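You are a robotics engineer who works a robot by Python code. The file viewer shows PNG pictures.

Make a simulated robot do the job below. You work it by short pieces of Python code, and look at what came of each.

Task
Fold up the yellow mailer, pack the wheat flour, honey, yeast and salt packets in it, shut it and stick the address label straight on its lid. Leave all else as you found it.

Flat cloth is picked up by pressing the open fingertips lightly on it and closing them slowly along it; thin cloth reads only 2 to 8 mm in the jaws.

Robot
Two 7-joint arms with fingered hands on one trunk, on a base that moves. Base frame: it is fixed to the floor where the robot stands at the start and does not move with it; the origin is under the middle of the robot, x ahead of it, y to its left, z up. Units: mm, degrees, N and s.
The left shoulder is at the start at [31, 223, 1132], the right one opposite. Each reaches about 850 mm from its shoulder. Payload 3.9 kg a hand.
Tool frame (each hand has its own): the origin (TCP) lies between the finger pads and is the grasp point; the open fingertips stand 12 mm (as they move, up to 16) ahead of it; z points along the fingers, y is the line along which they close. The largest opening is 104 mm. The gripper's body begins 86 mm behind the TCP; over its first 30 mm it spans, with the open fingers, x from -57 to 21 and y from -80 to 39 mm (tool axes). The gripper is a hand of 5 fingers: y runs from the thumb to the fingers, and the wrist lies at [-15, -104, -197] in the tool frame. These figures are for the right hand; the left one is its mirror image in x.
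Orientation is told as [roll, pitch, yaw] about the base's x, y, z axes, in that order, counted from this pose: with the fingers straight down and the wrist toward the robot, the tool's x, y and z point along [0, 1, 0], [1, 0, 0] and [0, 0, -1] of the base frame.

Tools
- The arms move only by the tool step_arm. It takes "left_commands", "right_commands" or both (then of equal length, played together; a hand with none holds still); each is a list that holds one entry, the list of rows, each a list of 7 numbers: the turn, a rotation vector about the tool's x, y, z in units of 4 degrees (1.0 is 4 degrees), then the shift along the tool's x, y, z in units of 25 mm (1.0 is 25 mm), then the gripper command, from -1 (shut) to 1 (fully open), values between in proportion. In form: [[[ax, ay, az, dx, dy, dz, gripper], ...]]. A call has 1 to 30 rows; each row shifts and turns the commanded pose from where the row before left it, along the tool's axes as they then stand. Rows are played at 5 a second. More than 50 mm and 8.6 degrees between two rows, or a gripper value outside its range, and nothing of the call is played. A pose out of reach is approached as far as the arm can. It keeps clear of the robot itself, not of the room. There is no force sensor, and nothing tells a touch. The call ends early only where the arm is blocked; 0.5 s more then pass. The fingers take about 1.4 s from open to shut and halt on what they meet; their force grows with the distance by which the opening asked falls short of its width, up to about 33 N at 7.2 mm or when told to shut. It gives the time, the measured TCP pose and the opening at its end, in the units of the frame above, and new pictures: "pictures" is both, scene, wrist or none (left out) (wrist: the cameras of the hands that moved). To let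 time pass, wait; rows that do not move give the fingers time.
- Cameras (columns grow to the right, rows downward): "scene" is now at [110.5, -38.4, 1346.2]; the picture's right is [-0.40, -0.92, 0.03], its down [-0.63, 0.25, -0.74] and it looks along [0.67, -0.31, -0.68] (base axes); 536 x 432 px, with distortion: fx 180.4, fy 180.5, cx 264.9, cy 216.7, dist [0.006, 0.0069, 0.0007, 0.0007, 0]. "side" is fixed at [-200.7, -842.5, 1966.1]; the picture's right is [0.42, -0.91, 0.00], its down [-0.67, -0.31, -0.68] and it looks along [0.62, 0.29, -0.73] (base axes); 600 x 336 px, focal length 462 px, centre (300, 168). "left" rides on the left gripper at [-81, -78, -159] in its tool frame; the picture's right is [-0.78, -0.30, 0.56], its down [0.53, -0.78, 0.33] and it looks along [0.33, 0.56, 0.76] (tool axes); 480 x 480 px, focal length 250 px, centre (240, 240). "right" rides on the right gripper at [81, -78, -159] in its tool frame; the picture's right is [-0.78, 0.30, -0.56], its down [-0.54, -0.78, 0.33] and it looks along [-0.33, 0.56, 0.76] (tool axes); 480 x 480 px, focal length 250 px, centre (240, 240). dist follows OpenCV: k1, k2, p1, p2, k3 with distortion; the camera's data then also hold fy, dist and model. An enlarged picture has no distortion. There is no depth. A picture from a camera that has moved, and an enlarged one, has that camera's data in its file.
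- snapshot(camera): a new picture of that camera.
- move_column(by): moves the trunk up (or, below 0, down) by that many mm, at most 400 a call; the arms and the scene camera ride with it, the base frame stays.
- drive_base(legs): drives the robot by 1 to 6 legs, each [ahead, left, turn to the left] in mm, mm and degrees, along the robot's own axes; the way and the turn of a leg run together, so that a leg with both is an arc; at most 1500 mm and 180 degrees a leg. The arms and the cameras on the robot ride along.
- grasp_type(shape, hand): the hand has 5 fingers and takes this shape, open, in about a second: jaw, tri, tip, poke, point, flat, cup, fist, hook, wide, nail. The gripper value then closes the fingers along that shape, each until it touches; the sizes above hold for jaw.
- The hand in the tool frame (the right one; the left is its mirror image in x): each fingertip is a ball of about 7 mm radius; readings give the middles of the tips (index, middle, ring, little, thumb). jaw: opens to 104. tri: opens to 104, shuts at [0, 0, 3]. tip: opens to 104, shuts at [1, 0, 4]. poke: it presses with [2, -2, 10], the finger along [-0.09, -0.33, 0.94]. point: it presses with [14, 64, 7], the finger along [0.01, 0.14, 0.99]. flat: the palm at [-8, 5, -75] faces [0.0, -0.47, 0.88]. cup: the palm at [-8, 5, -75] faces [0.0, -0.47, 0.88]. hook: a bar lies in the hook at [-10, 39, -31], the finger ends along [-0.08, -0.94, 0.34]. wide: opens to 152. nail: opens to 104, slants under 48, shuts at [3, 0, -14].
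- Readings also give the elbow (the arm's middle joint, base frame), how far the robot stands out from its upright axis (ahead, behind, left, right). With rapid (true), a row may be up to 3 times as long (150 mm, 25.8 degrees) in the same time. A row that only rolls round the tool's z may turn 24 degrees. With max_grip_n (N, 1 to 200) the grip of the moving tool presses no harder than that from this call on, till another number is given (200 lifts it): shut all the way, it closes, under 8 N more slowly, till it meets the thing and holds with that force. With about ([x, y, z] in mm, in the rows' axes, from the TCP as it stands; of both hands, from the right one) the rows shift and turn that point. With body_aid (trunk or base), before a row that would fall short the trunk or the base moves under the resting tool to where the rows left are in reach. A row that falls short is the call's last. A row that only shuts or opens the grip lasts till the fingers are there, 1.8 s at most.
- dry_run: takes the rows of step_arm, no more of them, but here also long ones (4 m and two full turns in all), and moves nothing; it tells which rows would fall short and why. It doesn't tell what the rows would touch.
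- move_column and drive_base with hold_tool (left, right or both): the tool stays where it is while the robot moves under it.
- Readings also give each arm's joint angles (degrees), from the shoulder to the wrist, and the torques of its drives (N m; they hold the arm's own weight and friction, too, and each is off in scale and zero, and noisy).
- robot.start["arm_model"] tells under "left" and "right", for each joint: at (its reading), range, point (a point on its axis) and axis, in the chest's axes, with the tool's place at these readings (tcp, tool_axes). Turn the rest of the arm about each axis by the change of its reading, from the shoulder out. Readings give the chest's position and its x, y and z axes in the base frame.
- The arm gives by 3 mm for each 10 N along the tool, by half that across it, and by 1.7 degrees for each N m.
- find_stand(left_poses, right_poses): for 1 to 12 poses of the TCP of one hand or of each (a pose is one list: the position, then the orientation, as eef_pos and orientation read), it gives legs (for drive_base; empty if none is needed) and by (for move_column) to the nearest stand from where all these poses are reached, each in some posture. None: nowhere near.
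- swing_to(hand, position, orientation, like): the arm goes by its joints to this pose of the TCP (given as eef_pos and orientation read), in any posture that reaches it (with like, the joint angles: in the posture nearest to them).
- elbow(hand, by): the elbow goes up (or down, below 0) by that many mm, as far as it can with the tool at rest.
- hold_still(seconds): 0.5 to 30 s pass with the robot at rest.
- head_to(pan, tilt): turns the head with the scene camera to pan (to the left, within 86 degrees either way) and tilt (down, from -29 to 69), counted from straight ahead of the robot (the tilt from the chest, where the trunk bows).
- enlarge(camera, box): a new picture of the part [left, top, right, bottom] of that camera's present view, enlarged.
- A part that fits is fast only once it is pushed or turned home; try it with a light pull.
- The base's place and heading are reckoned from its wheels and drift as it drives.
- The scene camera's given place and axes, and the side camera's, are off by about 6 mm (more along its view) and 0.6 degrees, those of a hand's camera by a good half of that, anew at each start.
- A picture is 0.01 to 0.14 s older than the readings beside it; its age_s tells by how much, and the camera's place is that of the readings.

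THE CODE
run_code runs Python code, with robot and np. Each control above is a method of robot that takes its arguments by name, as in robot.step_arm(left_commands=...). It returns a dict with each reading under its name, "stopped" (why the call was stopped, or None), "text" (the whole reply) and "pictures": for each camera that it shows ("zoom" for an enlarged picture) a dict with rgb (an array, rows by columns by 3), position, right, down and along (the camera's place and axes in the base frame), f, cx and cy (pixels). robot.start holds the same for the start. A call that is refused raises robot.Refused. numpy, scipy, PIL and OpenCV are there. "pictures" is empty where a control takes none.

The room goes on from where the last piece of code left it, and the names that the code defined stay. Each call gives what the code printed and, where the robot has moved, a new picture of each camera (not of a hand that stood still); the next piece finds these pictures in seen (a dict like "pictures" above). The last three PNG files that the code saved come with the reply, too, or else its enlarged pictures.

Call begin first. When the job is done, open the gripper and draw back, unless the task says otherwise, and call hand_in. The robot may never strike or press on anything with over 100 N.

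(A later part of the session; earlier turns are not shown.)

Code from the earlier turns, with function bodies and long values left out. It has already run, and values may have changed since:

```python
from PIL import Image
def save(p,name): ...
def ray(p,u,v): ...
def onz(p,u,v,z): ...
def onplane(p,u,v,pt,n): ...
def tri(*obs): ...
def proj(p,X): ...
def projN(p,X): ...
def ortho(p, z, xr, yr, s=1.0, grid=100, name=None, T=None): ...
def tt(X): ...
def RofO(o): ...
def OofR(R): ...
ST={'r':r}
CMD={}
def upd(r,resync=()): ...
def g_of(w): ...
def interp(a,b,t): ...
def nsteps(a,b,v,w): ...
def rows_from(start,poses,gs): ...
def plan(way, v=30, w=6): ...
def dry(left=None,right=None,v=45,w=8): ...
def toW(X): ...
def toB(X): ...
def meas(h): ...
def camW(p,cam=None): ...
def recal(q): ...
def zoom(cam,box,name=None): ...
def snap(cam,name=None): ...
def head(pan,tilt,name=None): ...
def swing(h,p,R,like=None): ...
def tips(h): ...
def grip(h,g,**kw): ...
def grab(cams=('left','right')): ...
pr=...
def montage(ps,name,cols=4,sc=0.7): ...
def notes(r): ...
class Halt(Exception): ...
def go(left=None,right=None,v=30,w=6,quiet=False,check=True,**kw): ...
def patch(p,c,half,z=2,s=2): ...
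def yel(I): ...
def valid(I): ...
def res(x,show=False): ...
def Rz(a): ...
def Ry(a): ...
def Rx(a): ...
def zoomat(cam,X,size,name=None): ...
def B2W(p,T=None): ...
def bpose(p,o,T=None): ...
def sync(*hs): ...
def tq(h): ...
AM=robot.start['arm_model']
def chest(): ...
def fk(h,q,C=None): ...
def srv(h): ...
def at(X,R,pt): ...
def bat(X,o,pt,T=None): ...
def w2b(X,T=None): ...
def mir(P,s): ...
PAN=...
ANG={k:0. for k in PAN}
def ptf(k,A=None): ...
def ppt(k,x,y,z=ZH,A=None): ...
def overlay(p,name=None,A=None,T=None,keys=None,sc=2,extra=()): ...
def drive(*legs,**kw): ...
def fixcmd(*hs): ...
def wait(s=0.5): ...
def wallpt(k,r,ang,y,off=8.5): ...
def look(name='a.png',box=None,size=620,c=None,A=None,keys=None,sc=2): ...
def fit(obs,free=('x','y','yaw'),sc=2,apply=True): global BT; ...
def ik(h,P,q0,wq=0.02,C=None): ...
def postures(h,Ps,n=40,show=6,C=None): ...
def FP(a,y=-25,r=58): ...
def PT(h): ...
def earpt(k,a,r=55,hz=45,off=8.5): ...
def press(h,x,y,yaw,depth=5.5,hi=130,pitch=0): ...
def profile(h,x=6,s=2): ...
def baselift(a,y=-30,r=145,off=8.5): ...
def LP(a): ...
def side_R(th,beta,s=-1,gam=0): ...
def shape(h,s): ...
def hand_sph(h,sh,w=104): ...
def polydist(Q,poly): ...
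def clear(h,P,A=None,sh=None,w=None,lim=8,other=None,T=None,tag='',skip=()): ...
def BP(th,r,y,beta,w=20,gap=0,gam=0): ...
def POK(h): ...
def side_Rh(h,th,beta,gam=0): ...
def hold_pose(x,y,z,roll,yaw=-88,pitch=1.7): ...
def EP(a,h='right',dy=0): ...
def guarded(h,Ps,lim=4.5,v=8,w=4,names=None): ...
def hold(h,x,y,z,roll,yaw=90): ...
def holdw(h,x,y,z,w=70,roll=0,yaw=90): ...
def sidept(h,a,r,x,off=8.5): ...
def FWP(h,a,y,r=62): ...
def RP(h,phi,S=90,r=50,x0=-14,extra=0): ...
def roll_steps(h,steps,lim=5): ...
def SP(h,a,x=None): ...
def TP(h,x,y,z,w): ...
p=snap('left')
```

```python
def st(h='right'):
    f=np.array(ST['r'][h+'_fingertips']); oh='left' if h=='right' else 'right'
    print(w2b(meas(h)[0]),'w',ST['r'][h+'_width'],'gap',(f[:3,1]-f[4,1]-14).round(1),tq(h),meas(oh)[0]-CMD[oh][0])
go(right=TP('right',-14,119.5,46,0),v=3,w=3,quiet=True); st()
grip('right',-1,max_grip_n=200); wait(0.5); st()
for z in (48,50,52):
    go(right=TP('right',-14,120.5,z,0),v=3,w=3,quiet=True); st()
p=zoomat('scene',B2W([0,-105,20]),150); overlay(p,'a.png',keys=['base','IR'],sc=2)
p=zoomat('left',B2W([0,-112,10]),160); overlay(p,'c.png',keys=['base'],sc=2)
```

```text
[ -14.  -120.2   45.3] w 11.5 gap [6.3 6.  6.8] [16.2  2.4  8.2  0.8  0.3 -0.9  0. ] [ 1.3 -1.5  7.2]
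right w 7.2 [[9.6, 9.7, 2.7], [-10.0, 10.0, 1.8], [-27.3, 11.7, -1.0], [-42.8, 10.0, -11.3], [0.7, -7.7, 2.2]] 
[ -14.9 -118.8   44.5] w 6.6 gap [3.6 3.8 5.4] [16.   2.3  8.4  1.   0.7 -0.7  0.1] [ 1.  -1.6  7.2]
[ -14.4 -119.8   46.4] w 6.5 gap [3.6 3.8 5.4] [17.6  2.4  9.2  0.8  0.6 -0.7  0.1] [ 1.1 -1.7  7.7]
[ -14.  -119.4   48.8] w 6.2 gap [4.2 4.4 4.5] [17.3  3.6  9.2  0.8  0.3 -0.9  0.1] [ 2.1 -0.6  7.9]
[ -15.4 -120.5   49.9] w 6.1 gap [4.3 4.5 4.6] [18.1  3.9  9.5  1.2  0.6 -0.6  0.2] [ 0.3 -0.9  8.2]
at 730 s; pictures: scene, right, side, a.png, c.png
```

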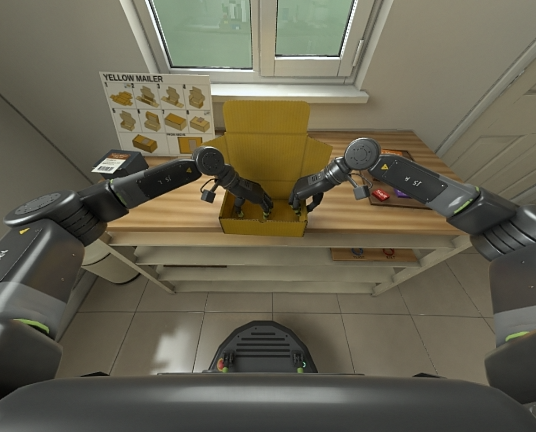

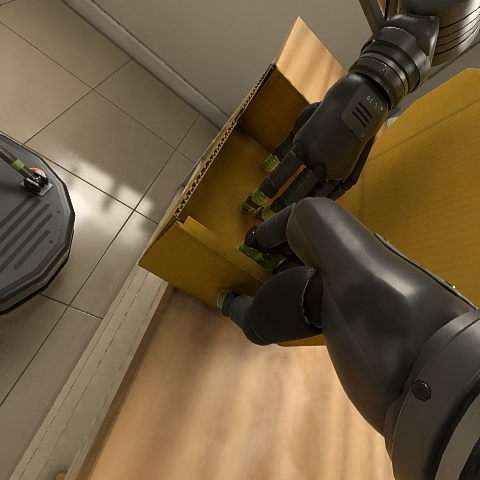

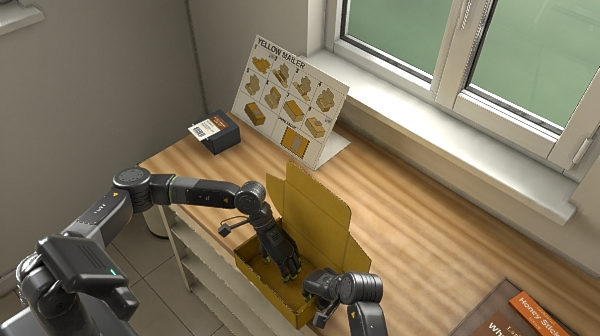

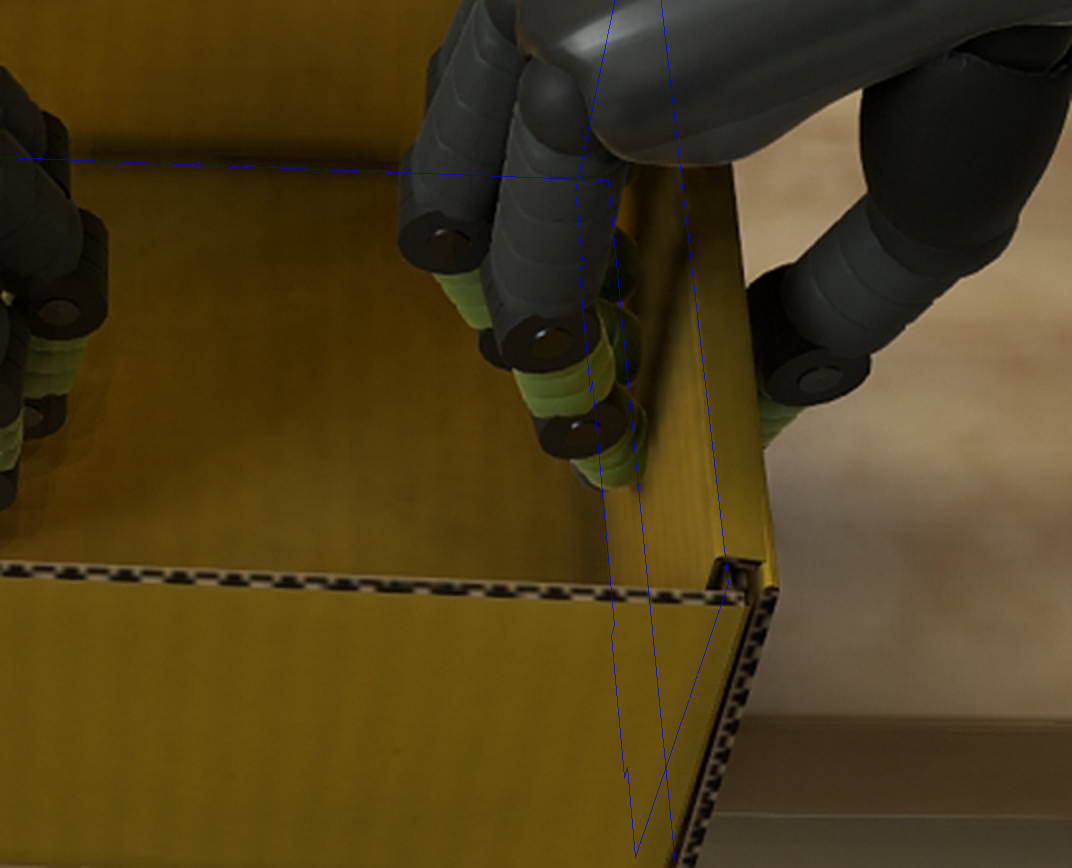

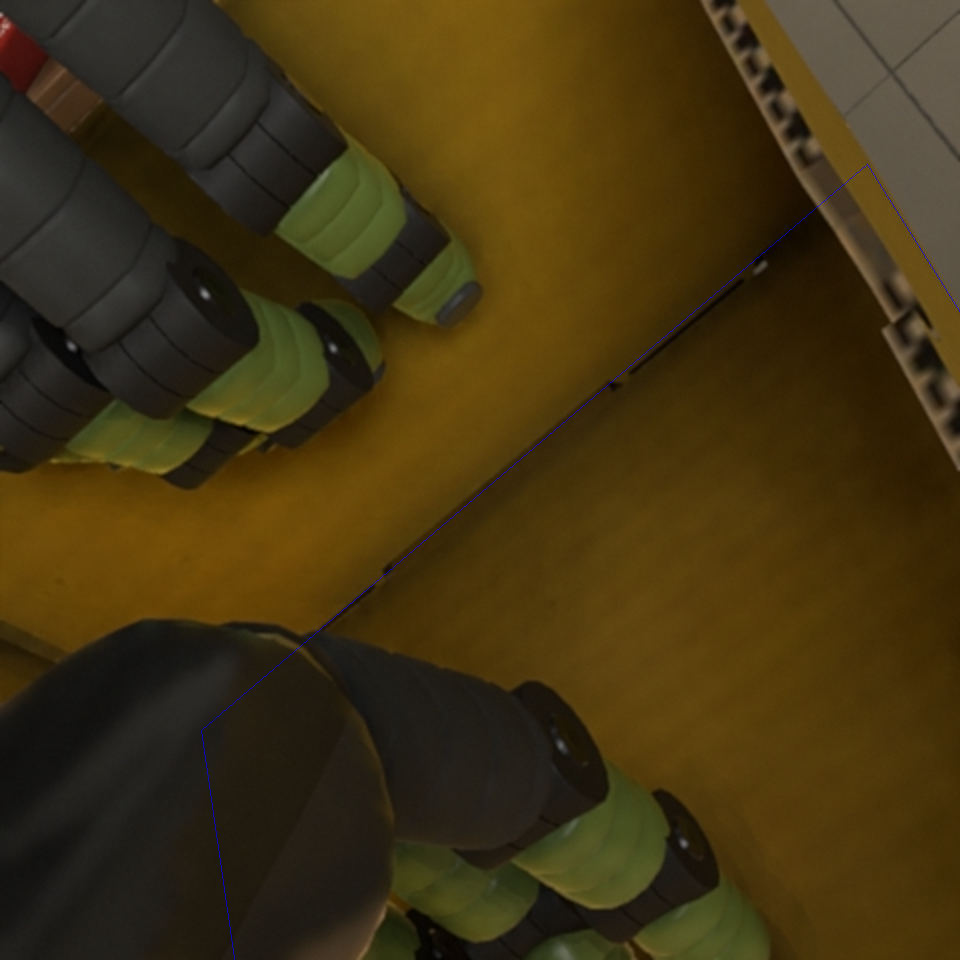

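```python
for z in (47,44,41):
    go(right=TP('right',-14,120,z,0),v=3,w=3,quiet=True); st()
grip('right',-1,max_grip_n=12); wait(0.5); st()
go(right=TP('right',-14,120,39,0),v=3,w=3,quiet=True); st()
go(right=TP('right',-14,120,43,0),v=3,w=3,quiet=True); st()
for w in (14,24,44):
    grip('right',g_of(w)); st()
p=zoomat('scene',B2W([0,-105,20]),150); overlay(p,'a.png',keys=['base','IR'],sc=2)
p=zoomat('left',B2W([0,-112,10]),160); overlay(p,'c.png',keys=['base'],sc=2)
```

```text
[ -14.3 -121.9   47. ] w 5.4 gap [4.1 5.3 5.4] [16.   3.2  8.6  1.6  0.6 -0.5  0.1] [ 0.2 -0.9  6.4]
[ -15.9 -121.    46.3] w 6.3 gap [4.3 3.1 4.3] [14.9  2.4  7.3 -0.  -0.1 -0.9  0. ] [ 0.1 -0.7  6.2]
[ -14.4 -121.3   45.5] w 5.9 gap [4.  3.8 5. ] [11.8  2.3  5.3 -0.2 -0.4 -0.5  0. ] [ 0.1 -0.7  6.2]
right w 8.1 [[4.7, 9.5, 3.6], [-10.6, 10.3, 2.4], [-26.8, 11.1, -1.3], [-43.0, 8.8, -11.6], [0.6, -9.5, 1.8]] 
[ -14.5 -121.3   45.3] w 8.8 gap [6.1 6.4 6.4] [12.5  3.   5.1  0.3 -0.4 -0.6 -0. ] [-0.  -0.8  6.2]
[ -13.6 -121.2   43.9] w 8.7 gap [5.2 5.8 6. ] [11.1  2.6  4.7  0.2 -0.2 -0.1  0. ] [-0.  -0.8  6.2]
[ -13.7 -121.4   44.4] w 8.6 gap [5.2 5.8 6.4] [13.7  2.8  6.1  0.7  0.1 -0.4  0.1] [ 0.1 -0.7  6.1]
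right w 12.1 [[5.7, 12.0, 4.5], [-10.7, 13.3, 1.1], [-26.8, 11.6, -1.4], [-43.2, 11.7, -12.2], [0.4, -11.7, 3.1]] 
[ -13.8 -121.5   43.8] w 12.1 gap [ 9.7 11.   9.3] [14.   2.4  6.9  1.2  0.5 -0.6  0.1] [ 0.2 -0.8  6.1]
right w 24.4 [[5.3, 19.5, 4.1], [-11.5, 18.7, 3.7], [-27.4, 20.2, 0.1], [-43.1, 21.9, -11.0], [0.3, -18.9, 2.9]] 
[ -13.9 -121.6   42.6] w 24.4 gap [24.4 23.6 25.1] [14.5  2.3  7.2  1.   0.5 -0.6  0. ] [ 0.2 -0.8  6.1]
right w 44.7 [[5.6, 29.5, 3.7], [-10.9, 28.6, 3.7], [-26.7, 28.5, -0.5], [-41.9, 31.7, -10.9], [-0.4, -30.5, 2.5]] 
[ -14.2 -121.3   42.7] w 44.7 gap [46.  45.1 45. ] [14.6  1.7  7.3  1.2  0.5 -0.6  0. ] [ 0.2 -0.8  6.1]
at 738 s; pictures: scene, right, side, a.png, c.png
```

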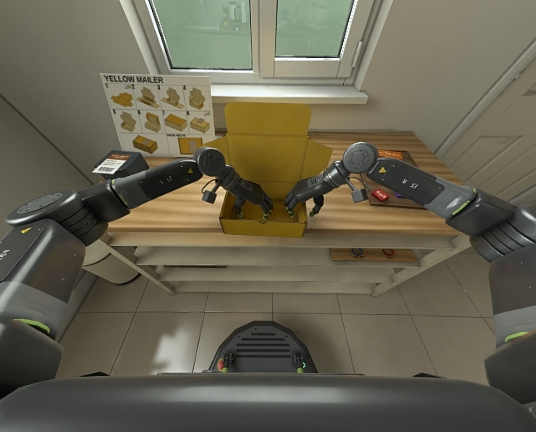

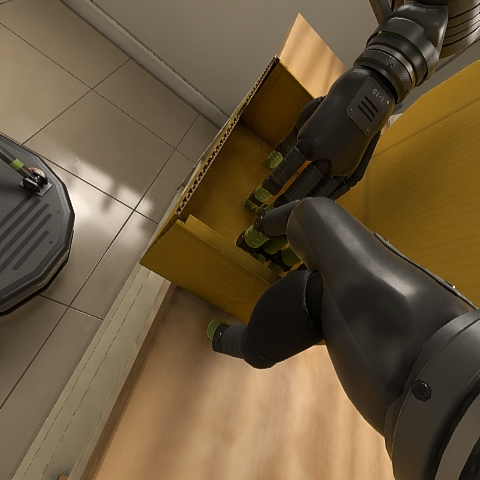

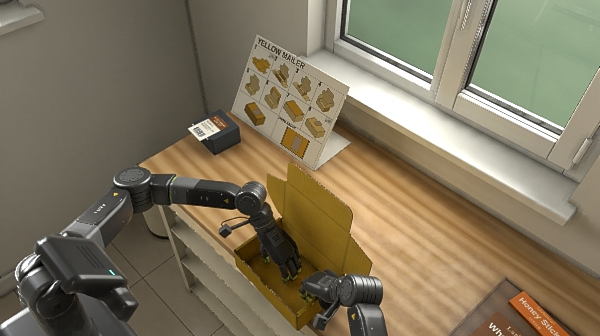

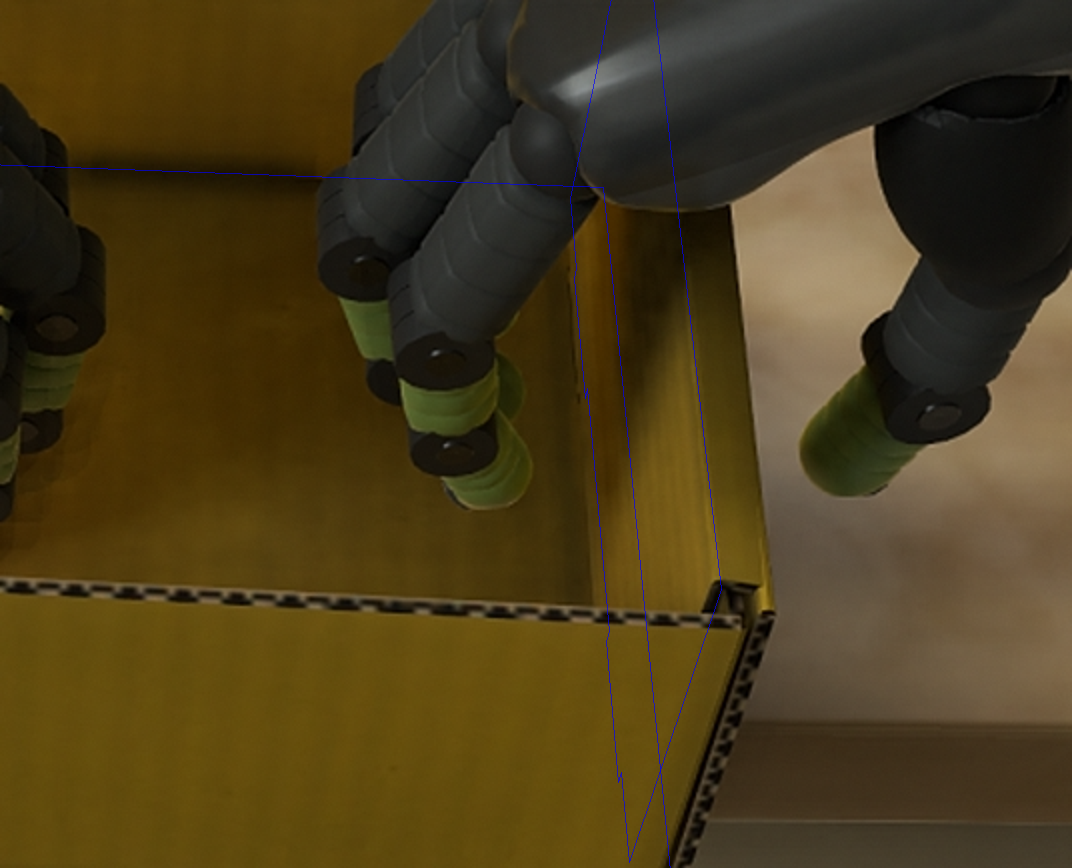

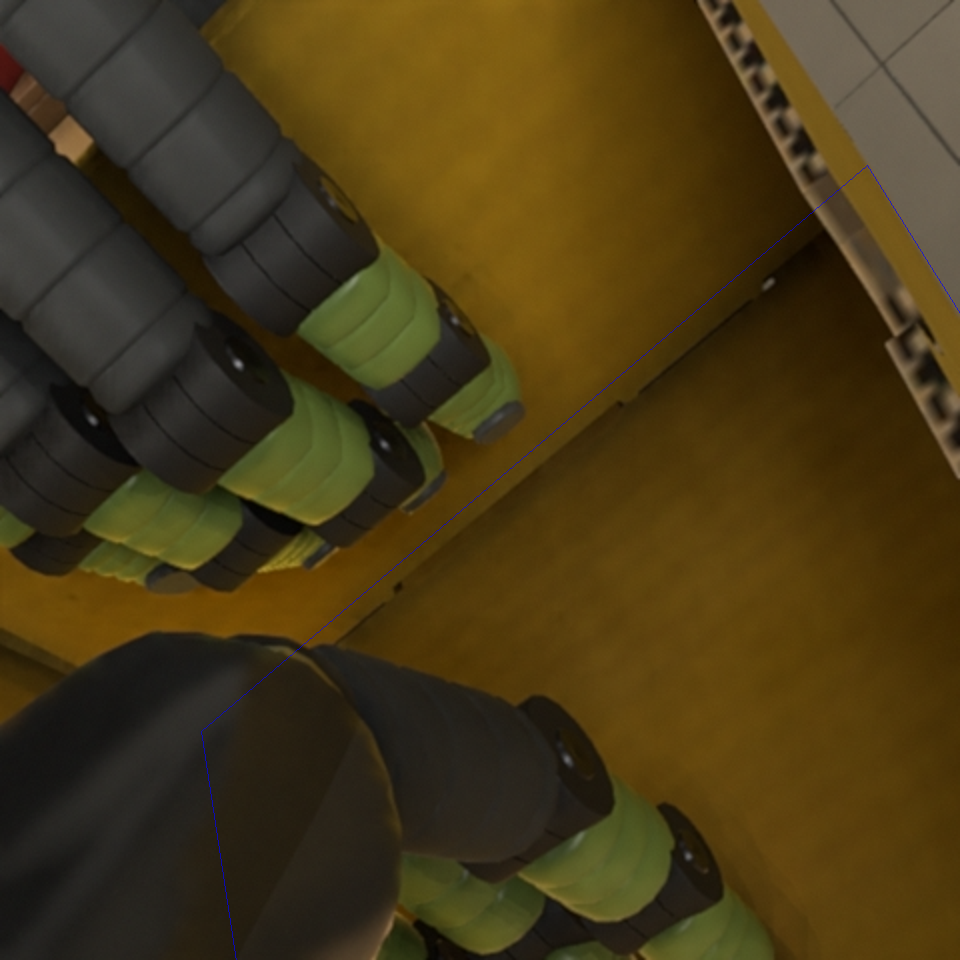

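```python
P=CMD['left']
go(left=[(P[0]+[0,0,20],P[1]),(P[0]+[0,0,130],P[1])],v=20)
go(left=(np.array([380,230,190.]),P[1]))
print(PAN['DR'][3]); print(PAN['tuck'][3]); print(PAN['lid'][:3],PAN['lid'][3]); print(PAN['DR'][:3],PAN['tuck'][:3],PAN['B'][:3])
go(right=TP('right',-14,120.5,44,20),v=5,quiet=True)
grip('right',-1,max_grip_n=12); wait(0.8); st()
look('a.png')
```

```text
left at [418.3  43.  138.6] [ -0.1  -0.3 -92.3] err [-0.2  1.4  1.1] ang 0.3 w 68.7
left at [378.8 232.3 189. ] [ -0.1  -0.3 -92.4] err [-1.2  2.3 -1. ] ang 0.3 w 68.7
[(163, -112), (164, -123), (171, -137), (186, -155), (206, -171), (227, -185), (282, -185), (310, -112)]
[(316, -107), (378, -107), (389, -101), (393, -90), (393, 90), (389, 101), (378, 107), (316, 107)]
('B', (161.5, 0), (0, -1, 0)) [(161.5, -112), (316, -112), (316, 112), (161.5, 112)]
('lid', (0, -112), (-1, 0, 0)) ('lid', (316, 0), (0, -1, 0)) ('base', (79, 0), (0, -1, 0))
right w 7.3 [[5.5, 10.2, 3.6], [-11.5, 9.3, 2.5], [-26.5, 7.8, -0.2], [-42.3, 8.5, -12.1], [1.8, -10.0, 1.8]] 
[ -13.5 -122.    43.7] w 6.5 gap [6.9 6.  4.5] [14.9  1.9  7.3  1.1  0.5 -0.6  0.1] [-1.2  2.3 -1. ]
at 747 s; pictures: scene, right, left, side, a.png
```

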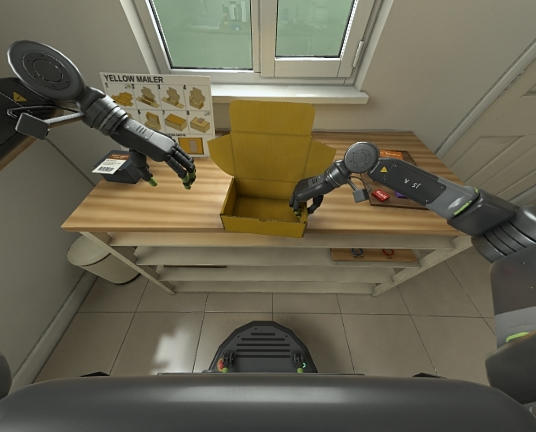

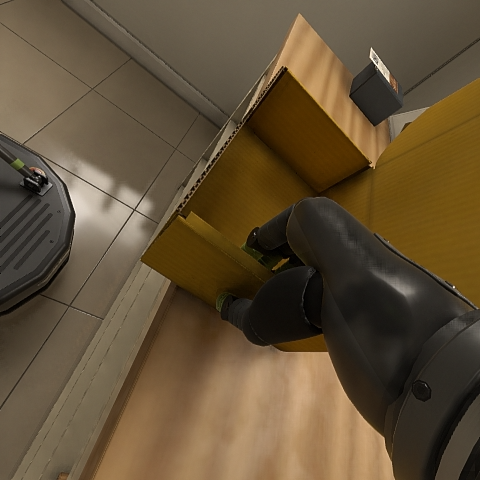

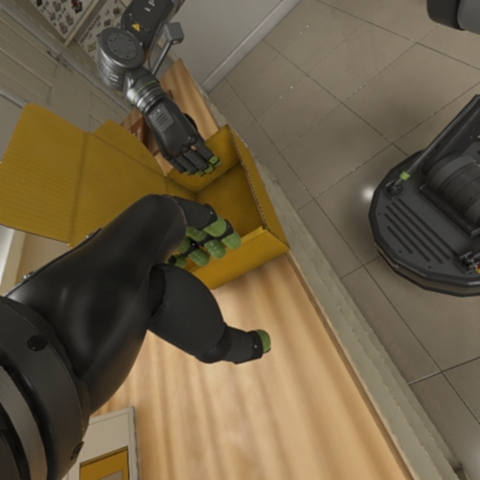

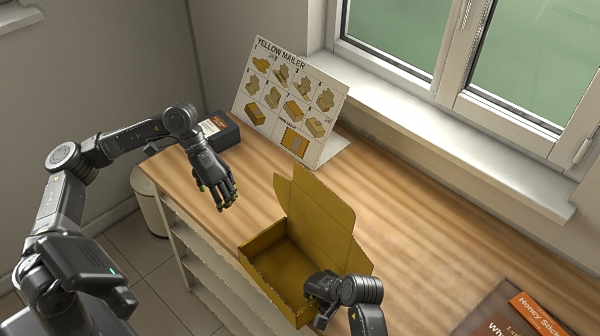

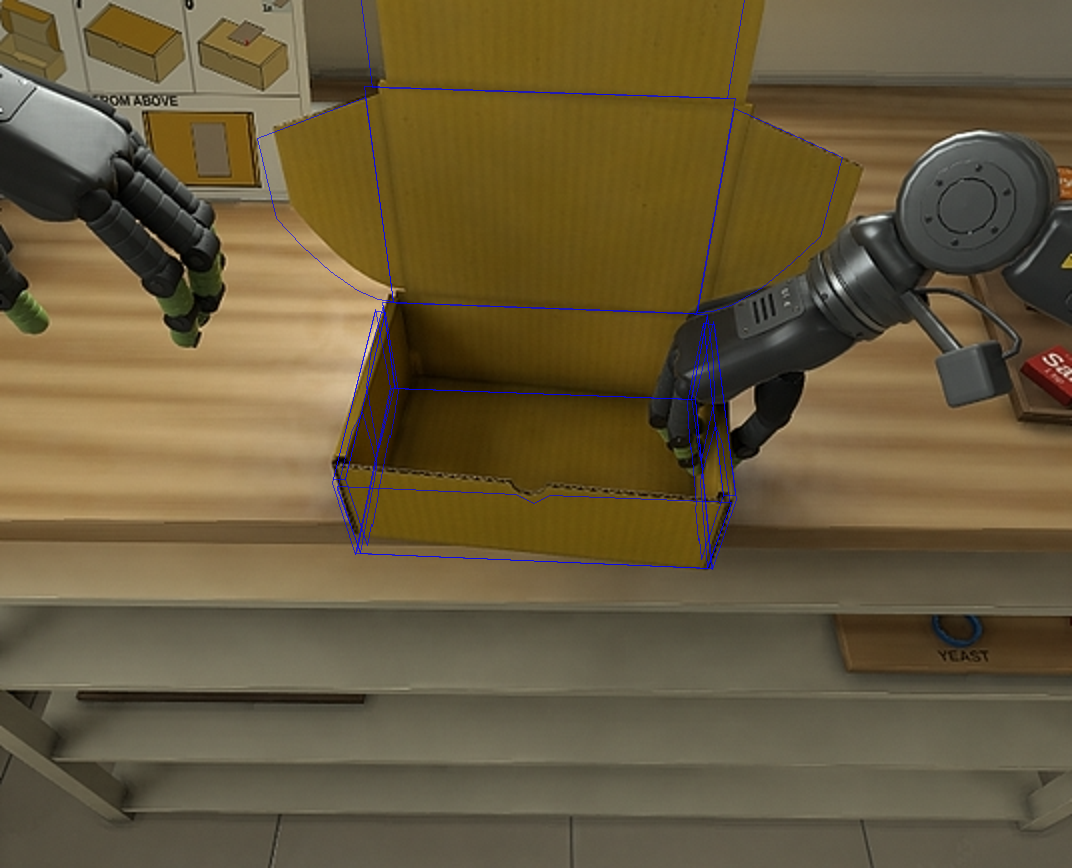

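```python
P=CMD['right']
go(right=(P[0]+[78,0,2],Rz(5.5)@P[1]),v=6,w=1)
look('a.png',c=np.array([500,0,40.]),keys=['base'])
```

```text
right at [ 484.  -119.2   45.9] [ 0.2  0.  92.9] err [-0.8 -0.7 -0.1] ang 0.3 w 6.8
at 750 s; pictures: scene, right, side, a.png
```

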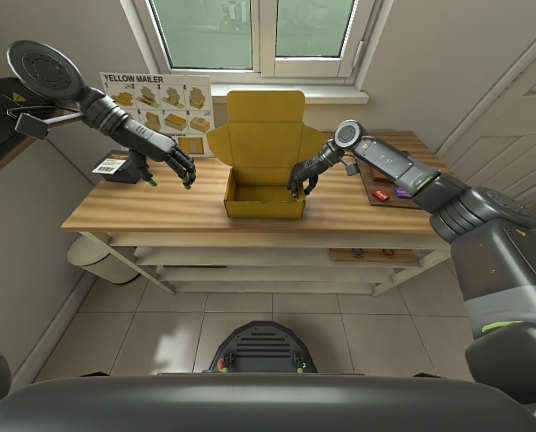

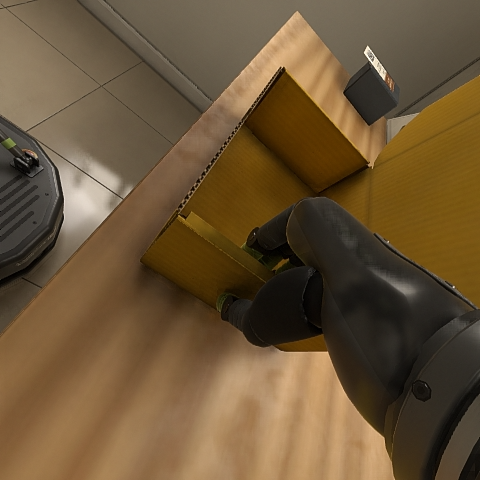

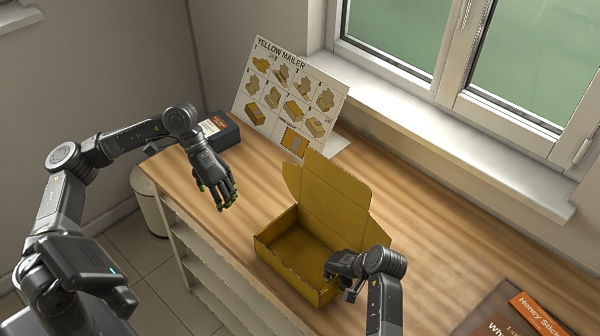

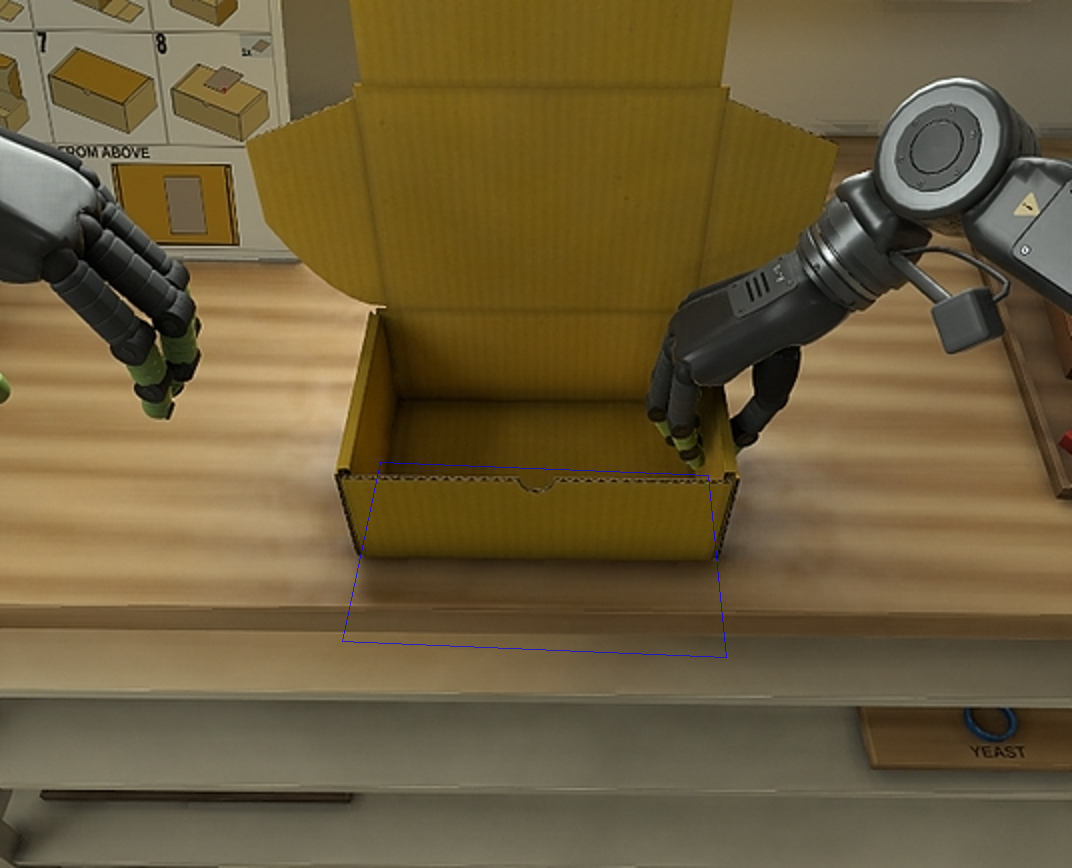

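```python
P=CMD['right']
go(right=(P[0]+[0,0,-2],P[1]),v=3,quiet=True)
for w in (14,40): grip('right',g_of(w),max_grip_n=200)
P=CMD['right']
go(right=[(P[0]+[0,0,90],P[1]),(np.array([330,-230,200.]),P[1])],v=20)
BT=(Rz(0),np.array([499.,1,0]))
pb=look('a.png',size=520,c=np.array([520,0,110.]))
pt1=zoomat('scene',np.array([620,-470,20.]),420); Image.fromarray(pt1['rgb']).resize((1072,864),Image.BICUBIC).save('b.png')
pt2=zoomat('side',np.array([660,-470,20.]),420); Image.fromarray(pt2['rgb']).resize((1200,672),Image.BICUBIC).save('c.png')
```

```text
right w 12.4 [[5.8, 13.9, 4.2], [-10.6, 12.7, 3.8], [-27.1, 13.9, 0.1], [-42.1, 15.3, -12.2], [0.4, -14.4, 2.4]] 
right w 38.4 [[6.3, 26.6, 3.7], [-11.6, 27.1, 3.9], [-26.5, 27.8, 0.0], [-42.2, 29.7, -12.1], [0.0, -28.4, 2.6]] 
right at [ 329.7 -232.3  198.2] [ 0.1  0.  93.2] err [-0.3 -2.3 -1.8] ang 0.1 w 38.4
at 757 s; pictures: scene, right, side, a.png, b.png, c.png
```

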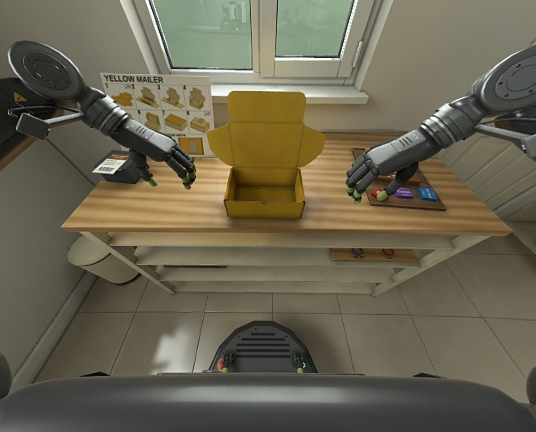

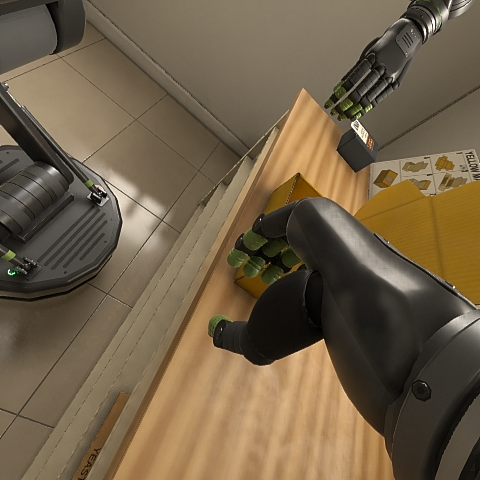

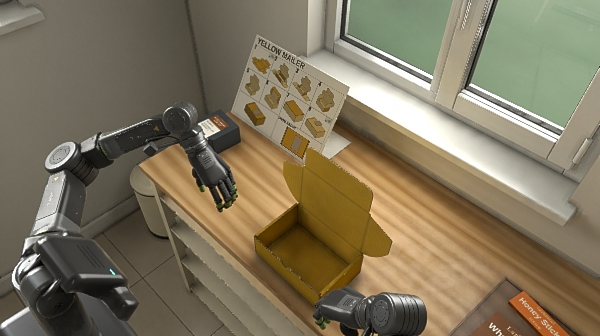

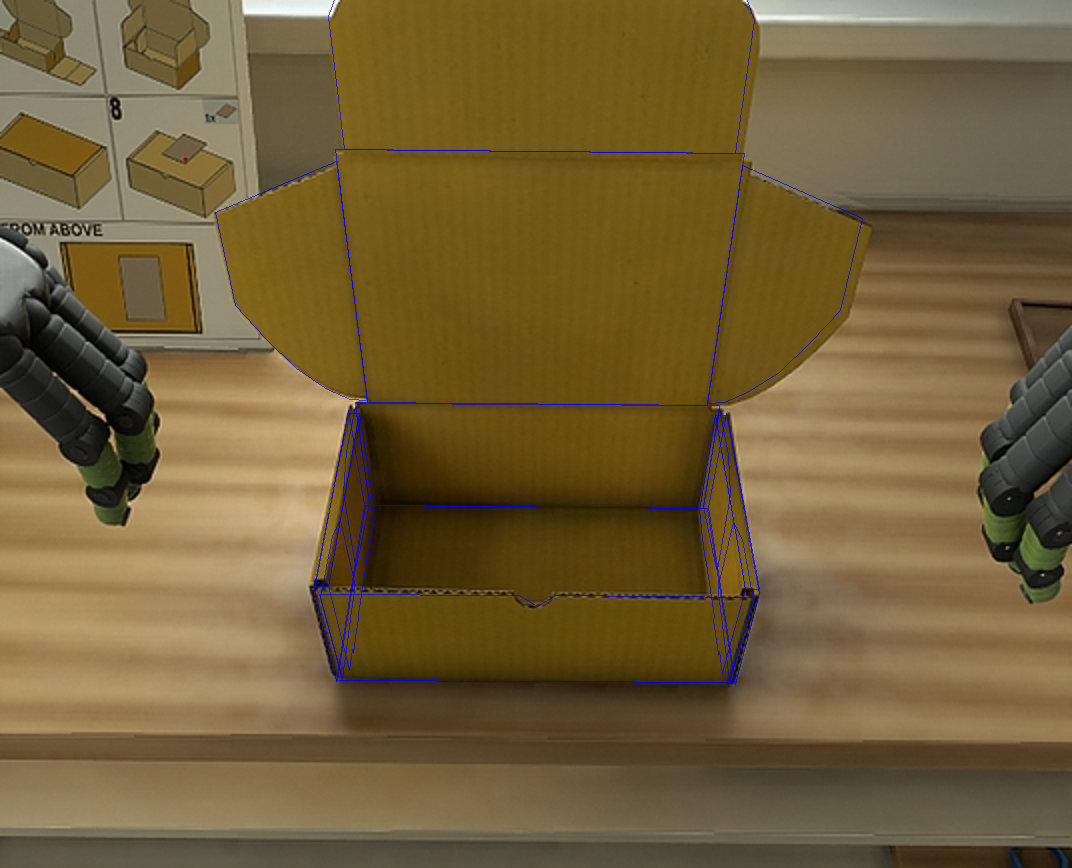

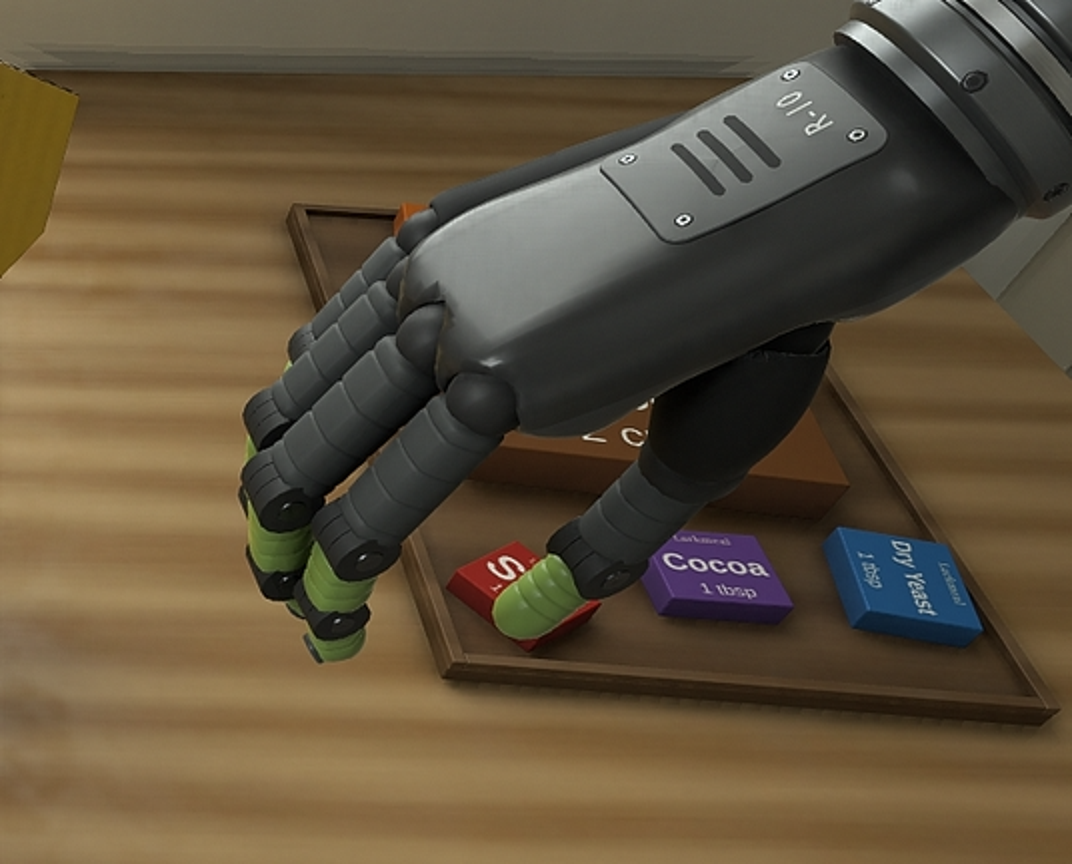

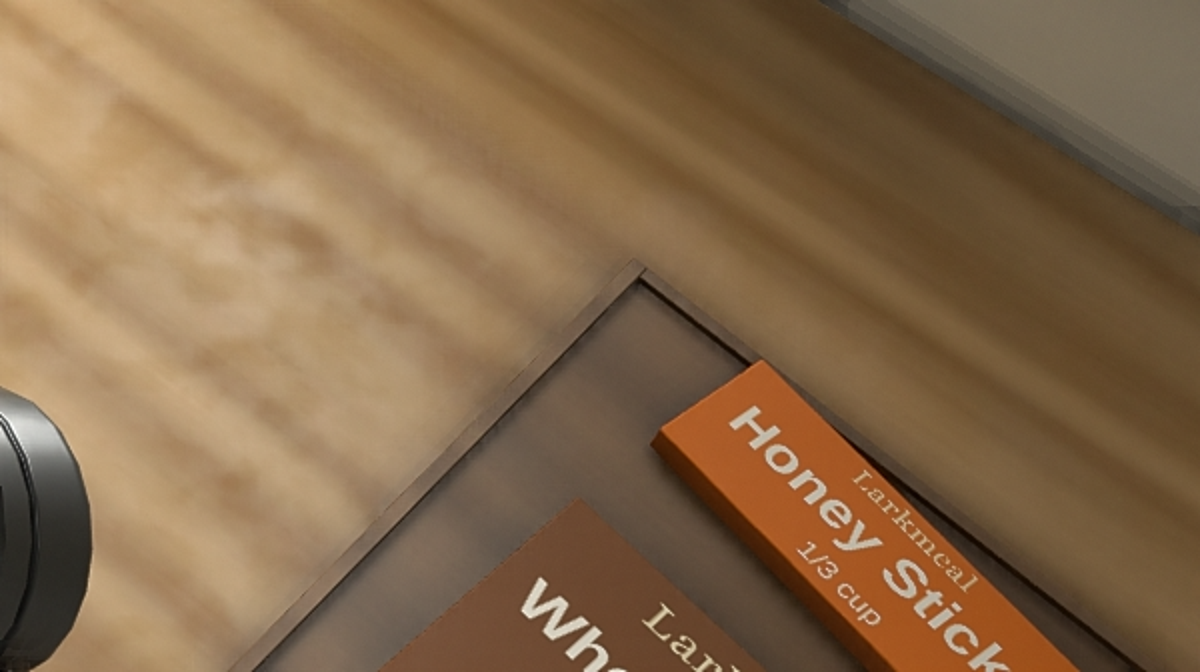

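```python
fit([(pb,'lid',(316,112),(338,150)),(pb,'lid',(316,-112),(750,153)),(pb,'lid',(161.5,112),(369,402)),(pb,'lid',(161.5,-112),(713,405)),(pb,'base',(-79,123.5,0),(335,679)),(pb,'base',(-79,-123.5,0),(737,685)),(pb,'DL',(282,185),(218,212)),(pb,'DR',(282,-185),(871,225))],free=('x','y','yaw','B'))
go(left=(np.array([230,330,200.]),RofO([0,0,-60])),right=(np.array([230,-130,170.]),RofO([0,0,70])))
drive([110,-110,0]); head(-32,45)
pt1=zoomat('scene',np.array([620,-470,20.]),420); Image.fromarray(pt1['rgb']).resize((1072,864),Image.BICUBIC).save('b.png')
```

```text
{'x': 499.8, 'y': 0.0, 'yaw': -0.7, 'B': 84.5} res [0.6 1.9 1.3 2.  1.8 1.5 0.8 2.2]
left at [230.8 331.8 199.1] [ -0.3  -0.3 -59.8] err [ 0.8  1.8 -0.9] ang 0.5 w 68.7
right at [ 230.8 -131.4  169.3] [ 0.   0.  70.1] err [ 0.8 -1.4 -0.7] ang 0.1 w 38.4
base [  58.  -110.5] -0.6000000000000014 None []
at 764 s; pictures: scene, right, left, side, b.png
```

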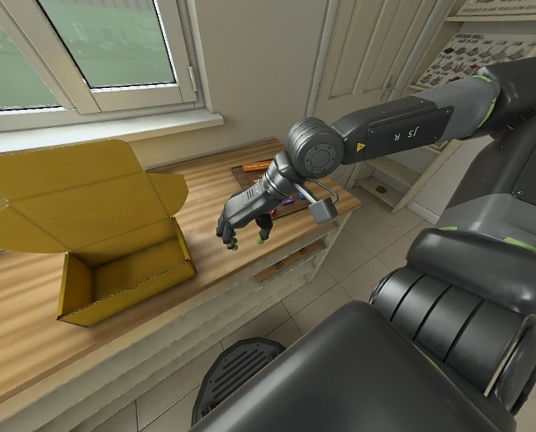

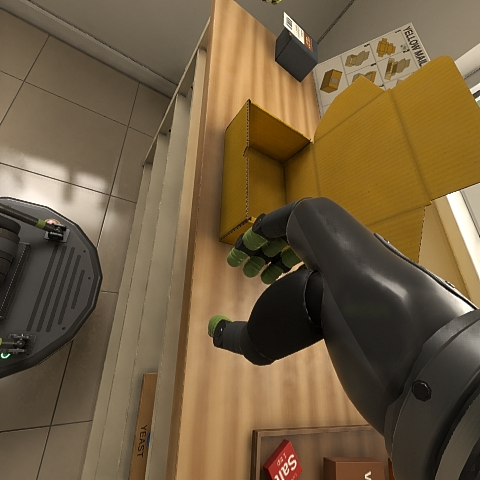

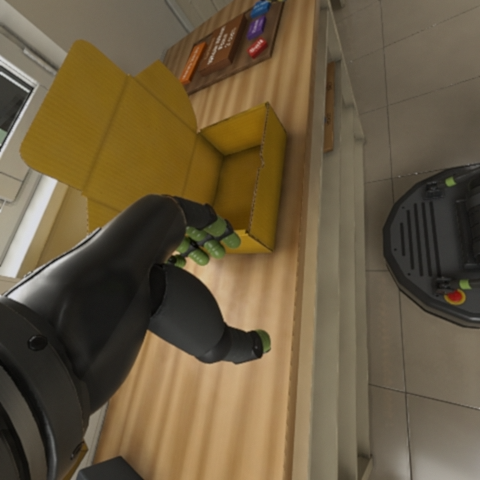

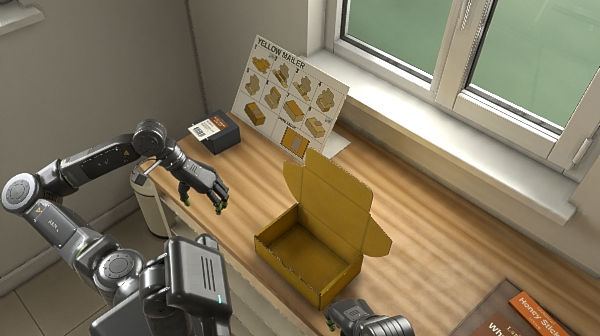

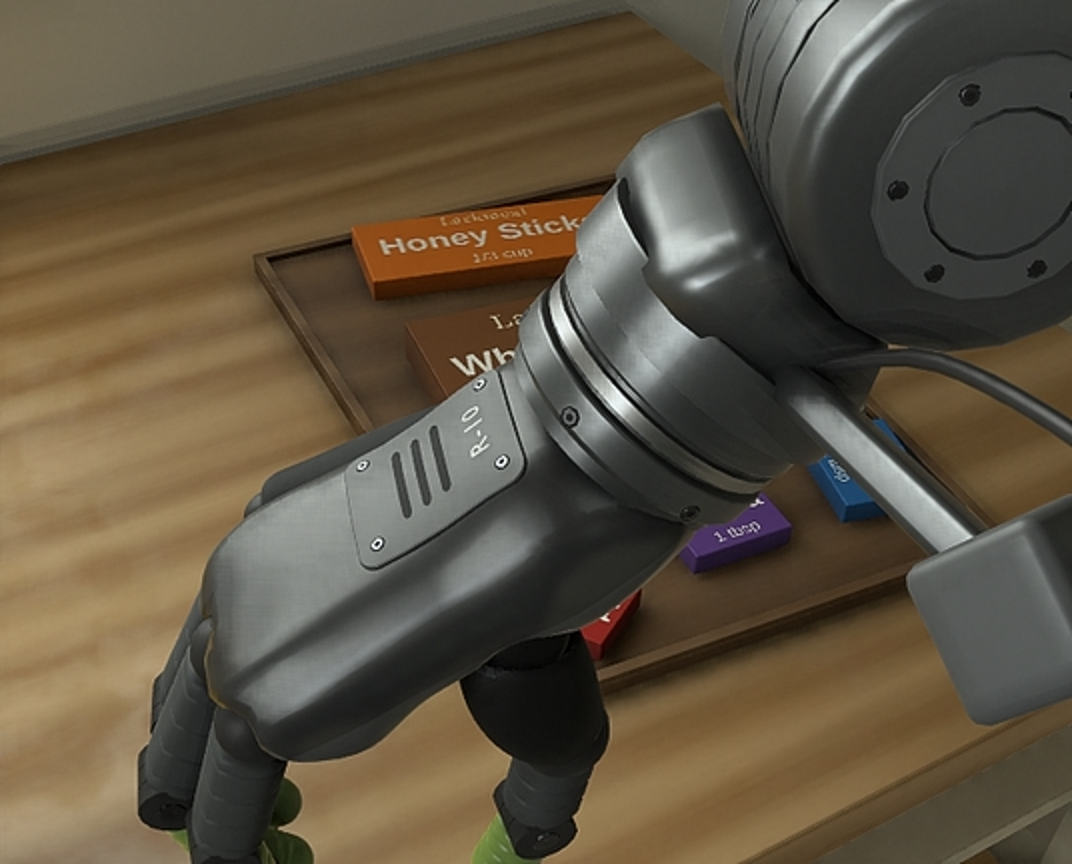

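```python
go(right=[(np.array([400,-420,170.]),RofO([0,0,40])),(np.array([470,-650,150.]),RofO([0,0,25]))],v=35)
pt1=zoomat('scene',np.array([620,-470,20.]),400); Image.fromarray(pt1['rgb']).resize((1072,864),Image.BICUBIC).save('b.png')
pr=snap('right'); Image.fromarray(pr['rgb']).resize((960,960),Image.BICUBIC).save('c.png')
print(pt1['rgb'].shape,ST['r']['right_joint angles'])
```

```text
right hand would fall short: row 3, 5 (row 3: joint 3, 7 at its end (1 is at the shoulder); short by 28.0 mm and 5.0 degrees; another posture of the arm reaches the last pose; with body_aid the robot looks for a place from which the rows are in reach)
right fingertips at the last pose, as now bent (base frame): [[215.0, -1187.0, 997.0], [217.0, -1204.0, 997.0], [220.0, -1219.0, 1001.0], [222.0, -1234.0, 1013.0], [161.0, -1198.0, 998.0]]
Traceback (most recent call last):
  File "code101", line 1, in <module>
    go(right=[(np.array([400,-420,170.]),RofO([0,0,40])),(np.array([470,-650,150.]),RofO([0,0,25]))],v=35)
    ~~^^^^^^^^^^^^^^^^^^^^^^^^^^^^^^^^^^^^^^^^^^^^^^^^^^^^^^^^^^^^^^^^^^^^^^^^^^^^^^^^^^^^^^^^^^^^^^^^^^^^
  File "code15", line 15, in go
    print(d['text']); raise Halt('not in reach')
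                      ^^^^^^^^^^^^^^^^^^^^^^^^^^
Halt: not in reach
at 764 s; pictures: scene, side
```

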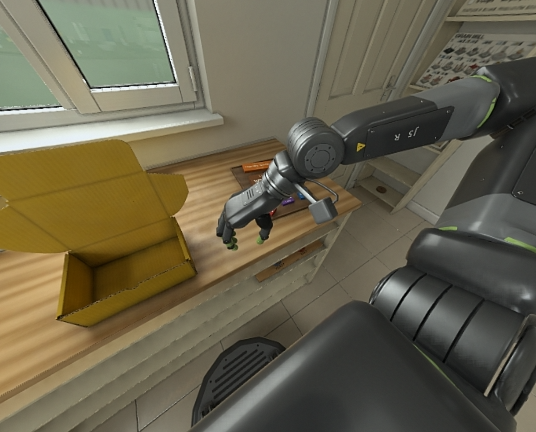

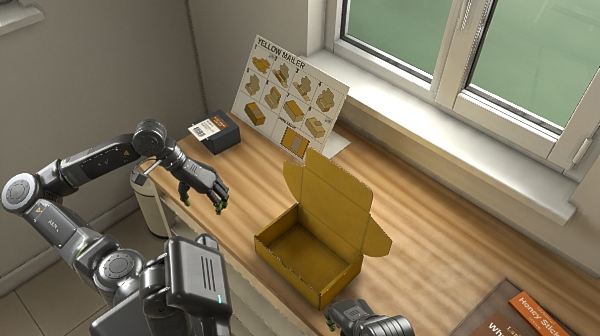

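```python
print(ST['r']['right_joint angles'], AM['right']['range'])
Pv=(np.array([500,-650,130.]),RofO([0,0,25]))
Ps=[Pv,(np.array([640,-470,130.]),RofO([0,0,0])),(np.array([640,-470,30.]),RofO([0,0,0])),(np.array([640,-470,150.]),RofO([0,0,0])),(np.array([500,-200,150.]),RofO([0,0,0])),(np.array([500,0,150.]),RofO([0,0,0])),(np.array([500,0,30.]),RofO([0,0,0]))]
Q=postures('right',Ps)
Q2=postures('right',[meas('right'),Pv])
```

```text
[157.0, 59.4, -139.9, 140.6, -60.2, 38.2, 171.7] [[-66.0, 170.0], [-23.0, 147.0], [-147.0, 147.0], [2.0, 144.0], [-164.0, 164.0], [-115.0, 115.0], [-172.0, 172.0]]
mg 9 [ 136.   87. -127.   82.  112.  -64.  -35.] [ 121.  -11. -126.   98.   73.  -58.  117.] elbow [ 115. -655.  300.]
mg 3 [ 54.  86. -40.  82. 106. -68. -33.] [  72.    0.  -79.   98.   31. -102.   84.] elbow [ 117. -655.  277.]
mg 3 [ 54.  86. -40.  82. 106. -68. -34.] [  72.    0.  -79.   98.   31. -102.   84.] elbow [ 118. -655.  276.]
mg 2 [ 49.  86. -34.  82. 105. -69. -33.] [  70.   -0.  -77.   98.   29. -103.   83.] elbow [ 118. -654.  274.]
mg 1 [  37.   54.   19.   82.   66. -103.  -36.] [  70.   -0.  -77.   98.   29. -103.   82.] elbow [ 199. -599.  141.]
mg 1 [  36.   56.   18.   82.   69. -101.  -35.] [  70.   -0.  -77.   98.   29. -103.   82.] elbow [ 193. -604.  145.]
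mg 3 [-30. 117.  48. 141. 116. -43.  -5.] [-21.  95.  27.  82. 115. -61. -36.] elbow [ 181. -615.  412.]
mg 3 [-16. 125.  32. 141. 126. -33. -14.] [-10.  99.  10.  82. 122. -57. -39.] elbow [ 166. -592.  463.]
mg 3 [ -7. 138.  18. 141. 153. -23. -40.] [ -8. 111.  -6.  82. 141. -48. -49.] elbow [ 149. -543.  525.]
mg 3 [-22. 121.  38. 141. 121. -38. -10.] [-10.  99.  10.  82. 122. -57. -39.] elbow [ 173. -604.  440.]
mg 3 [-29. 117.  47. 141. 116. -43.  -5.] [-20.  95.  25.  82. 116. -61. -37.] elbow [ 181. -614.  414.]
mg 3 [  52.   39.  -16.  141.   93. -105.   10.] [ 32.  65.  10.  82.  79. -92. -32.] elbow [ 286. -533.  129.]
at 764 s; pictures: none, as the robot has not moved
```

```python
go(right=(np.array([400,-290,200.]),RofO([0,0,70])))
Pv=(np.array([500,-650,160.]),RofO([0,0,25]))
Q=postures('right',[Pv,(np.array([640,-470,130.]),RofO([0,0,0])),(np.array([640,-470,30.]),RofO([0,0,0]))])
swing('right',*Pv,like=Q[0][0]); fixcmd('right')
pt1=zoomat('scene',np.array([620,-470,20.]),400); Image.fromarray(pt1['rgb']).resize((1072,864),Image.BICUBIC).save('b.png')
pr=snap('right'); Image.fromarray(pr['rgb']).resize((960,960),Image.BICUBIC).save('c.png')
print(pt1['rgb'].shape,ST['r']['right_joint angles'])
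```

```text
right at [ 401.3 -290.8  201.3] [ 0.1 -0.1 70.1] err [ 1.3 -0.8  1.3] ang 0.2 w 38.4
mg 35 [ 54.  84. -32.  81. 103. -75. -31.] [ 57.  54. -46.  88.  53. -68.  25.] elbow [ 126. -654.  272.]
mg 33 [ 46.  83. -22.  81. 100. -77. -31.] [ 54.  52. -40.  88.  51. -70.  23.] elbow [ 129. -653.  262.]
mg 32 [ 45.  82. -20.  81. 100. -78. -31.] [ 53.  51. -39.  88.  51. -70.  22.] elbow [ 130. -652.  260.]
mg 30 [ 38.  76.  -6.  81.  92. -84. -30.] [ 50.  49. -33.  88.  48. -73.  20.] elbow [ 143. -647.  232.]
mg 27 [ 37.  73.  -0.  81.  88. -88. -30.] [ 49.  47. -30.  88.  47. -74.  19.] elbow [ 152. -642.  215.]
mg 27 [ 37.  72.   0.  81.  88. -88. -30.] [ 49.  47. -30.  88.  47. -74.  19.] elbow [ 153. -641.  214.]
right swung [ 499.  -650.4  157.1] [ 0.2  0.2 25. ] None [61.3, 85.1, -40.0, 81.3, 103.4, -74.8, -30.8]
(434, 536, 3) [61.3, 85.1, -40.0, 81.3, 103.4, -74.8, -30.8]
at 770 s; pictures: scene, right, side, b.png, c.png
```

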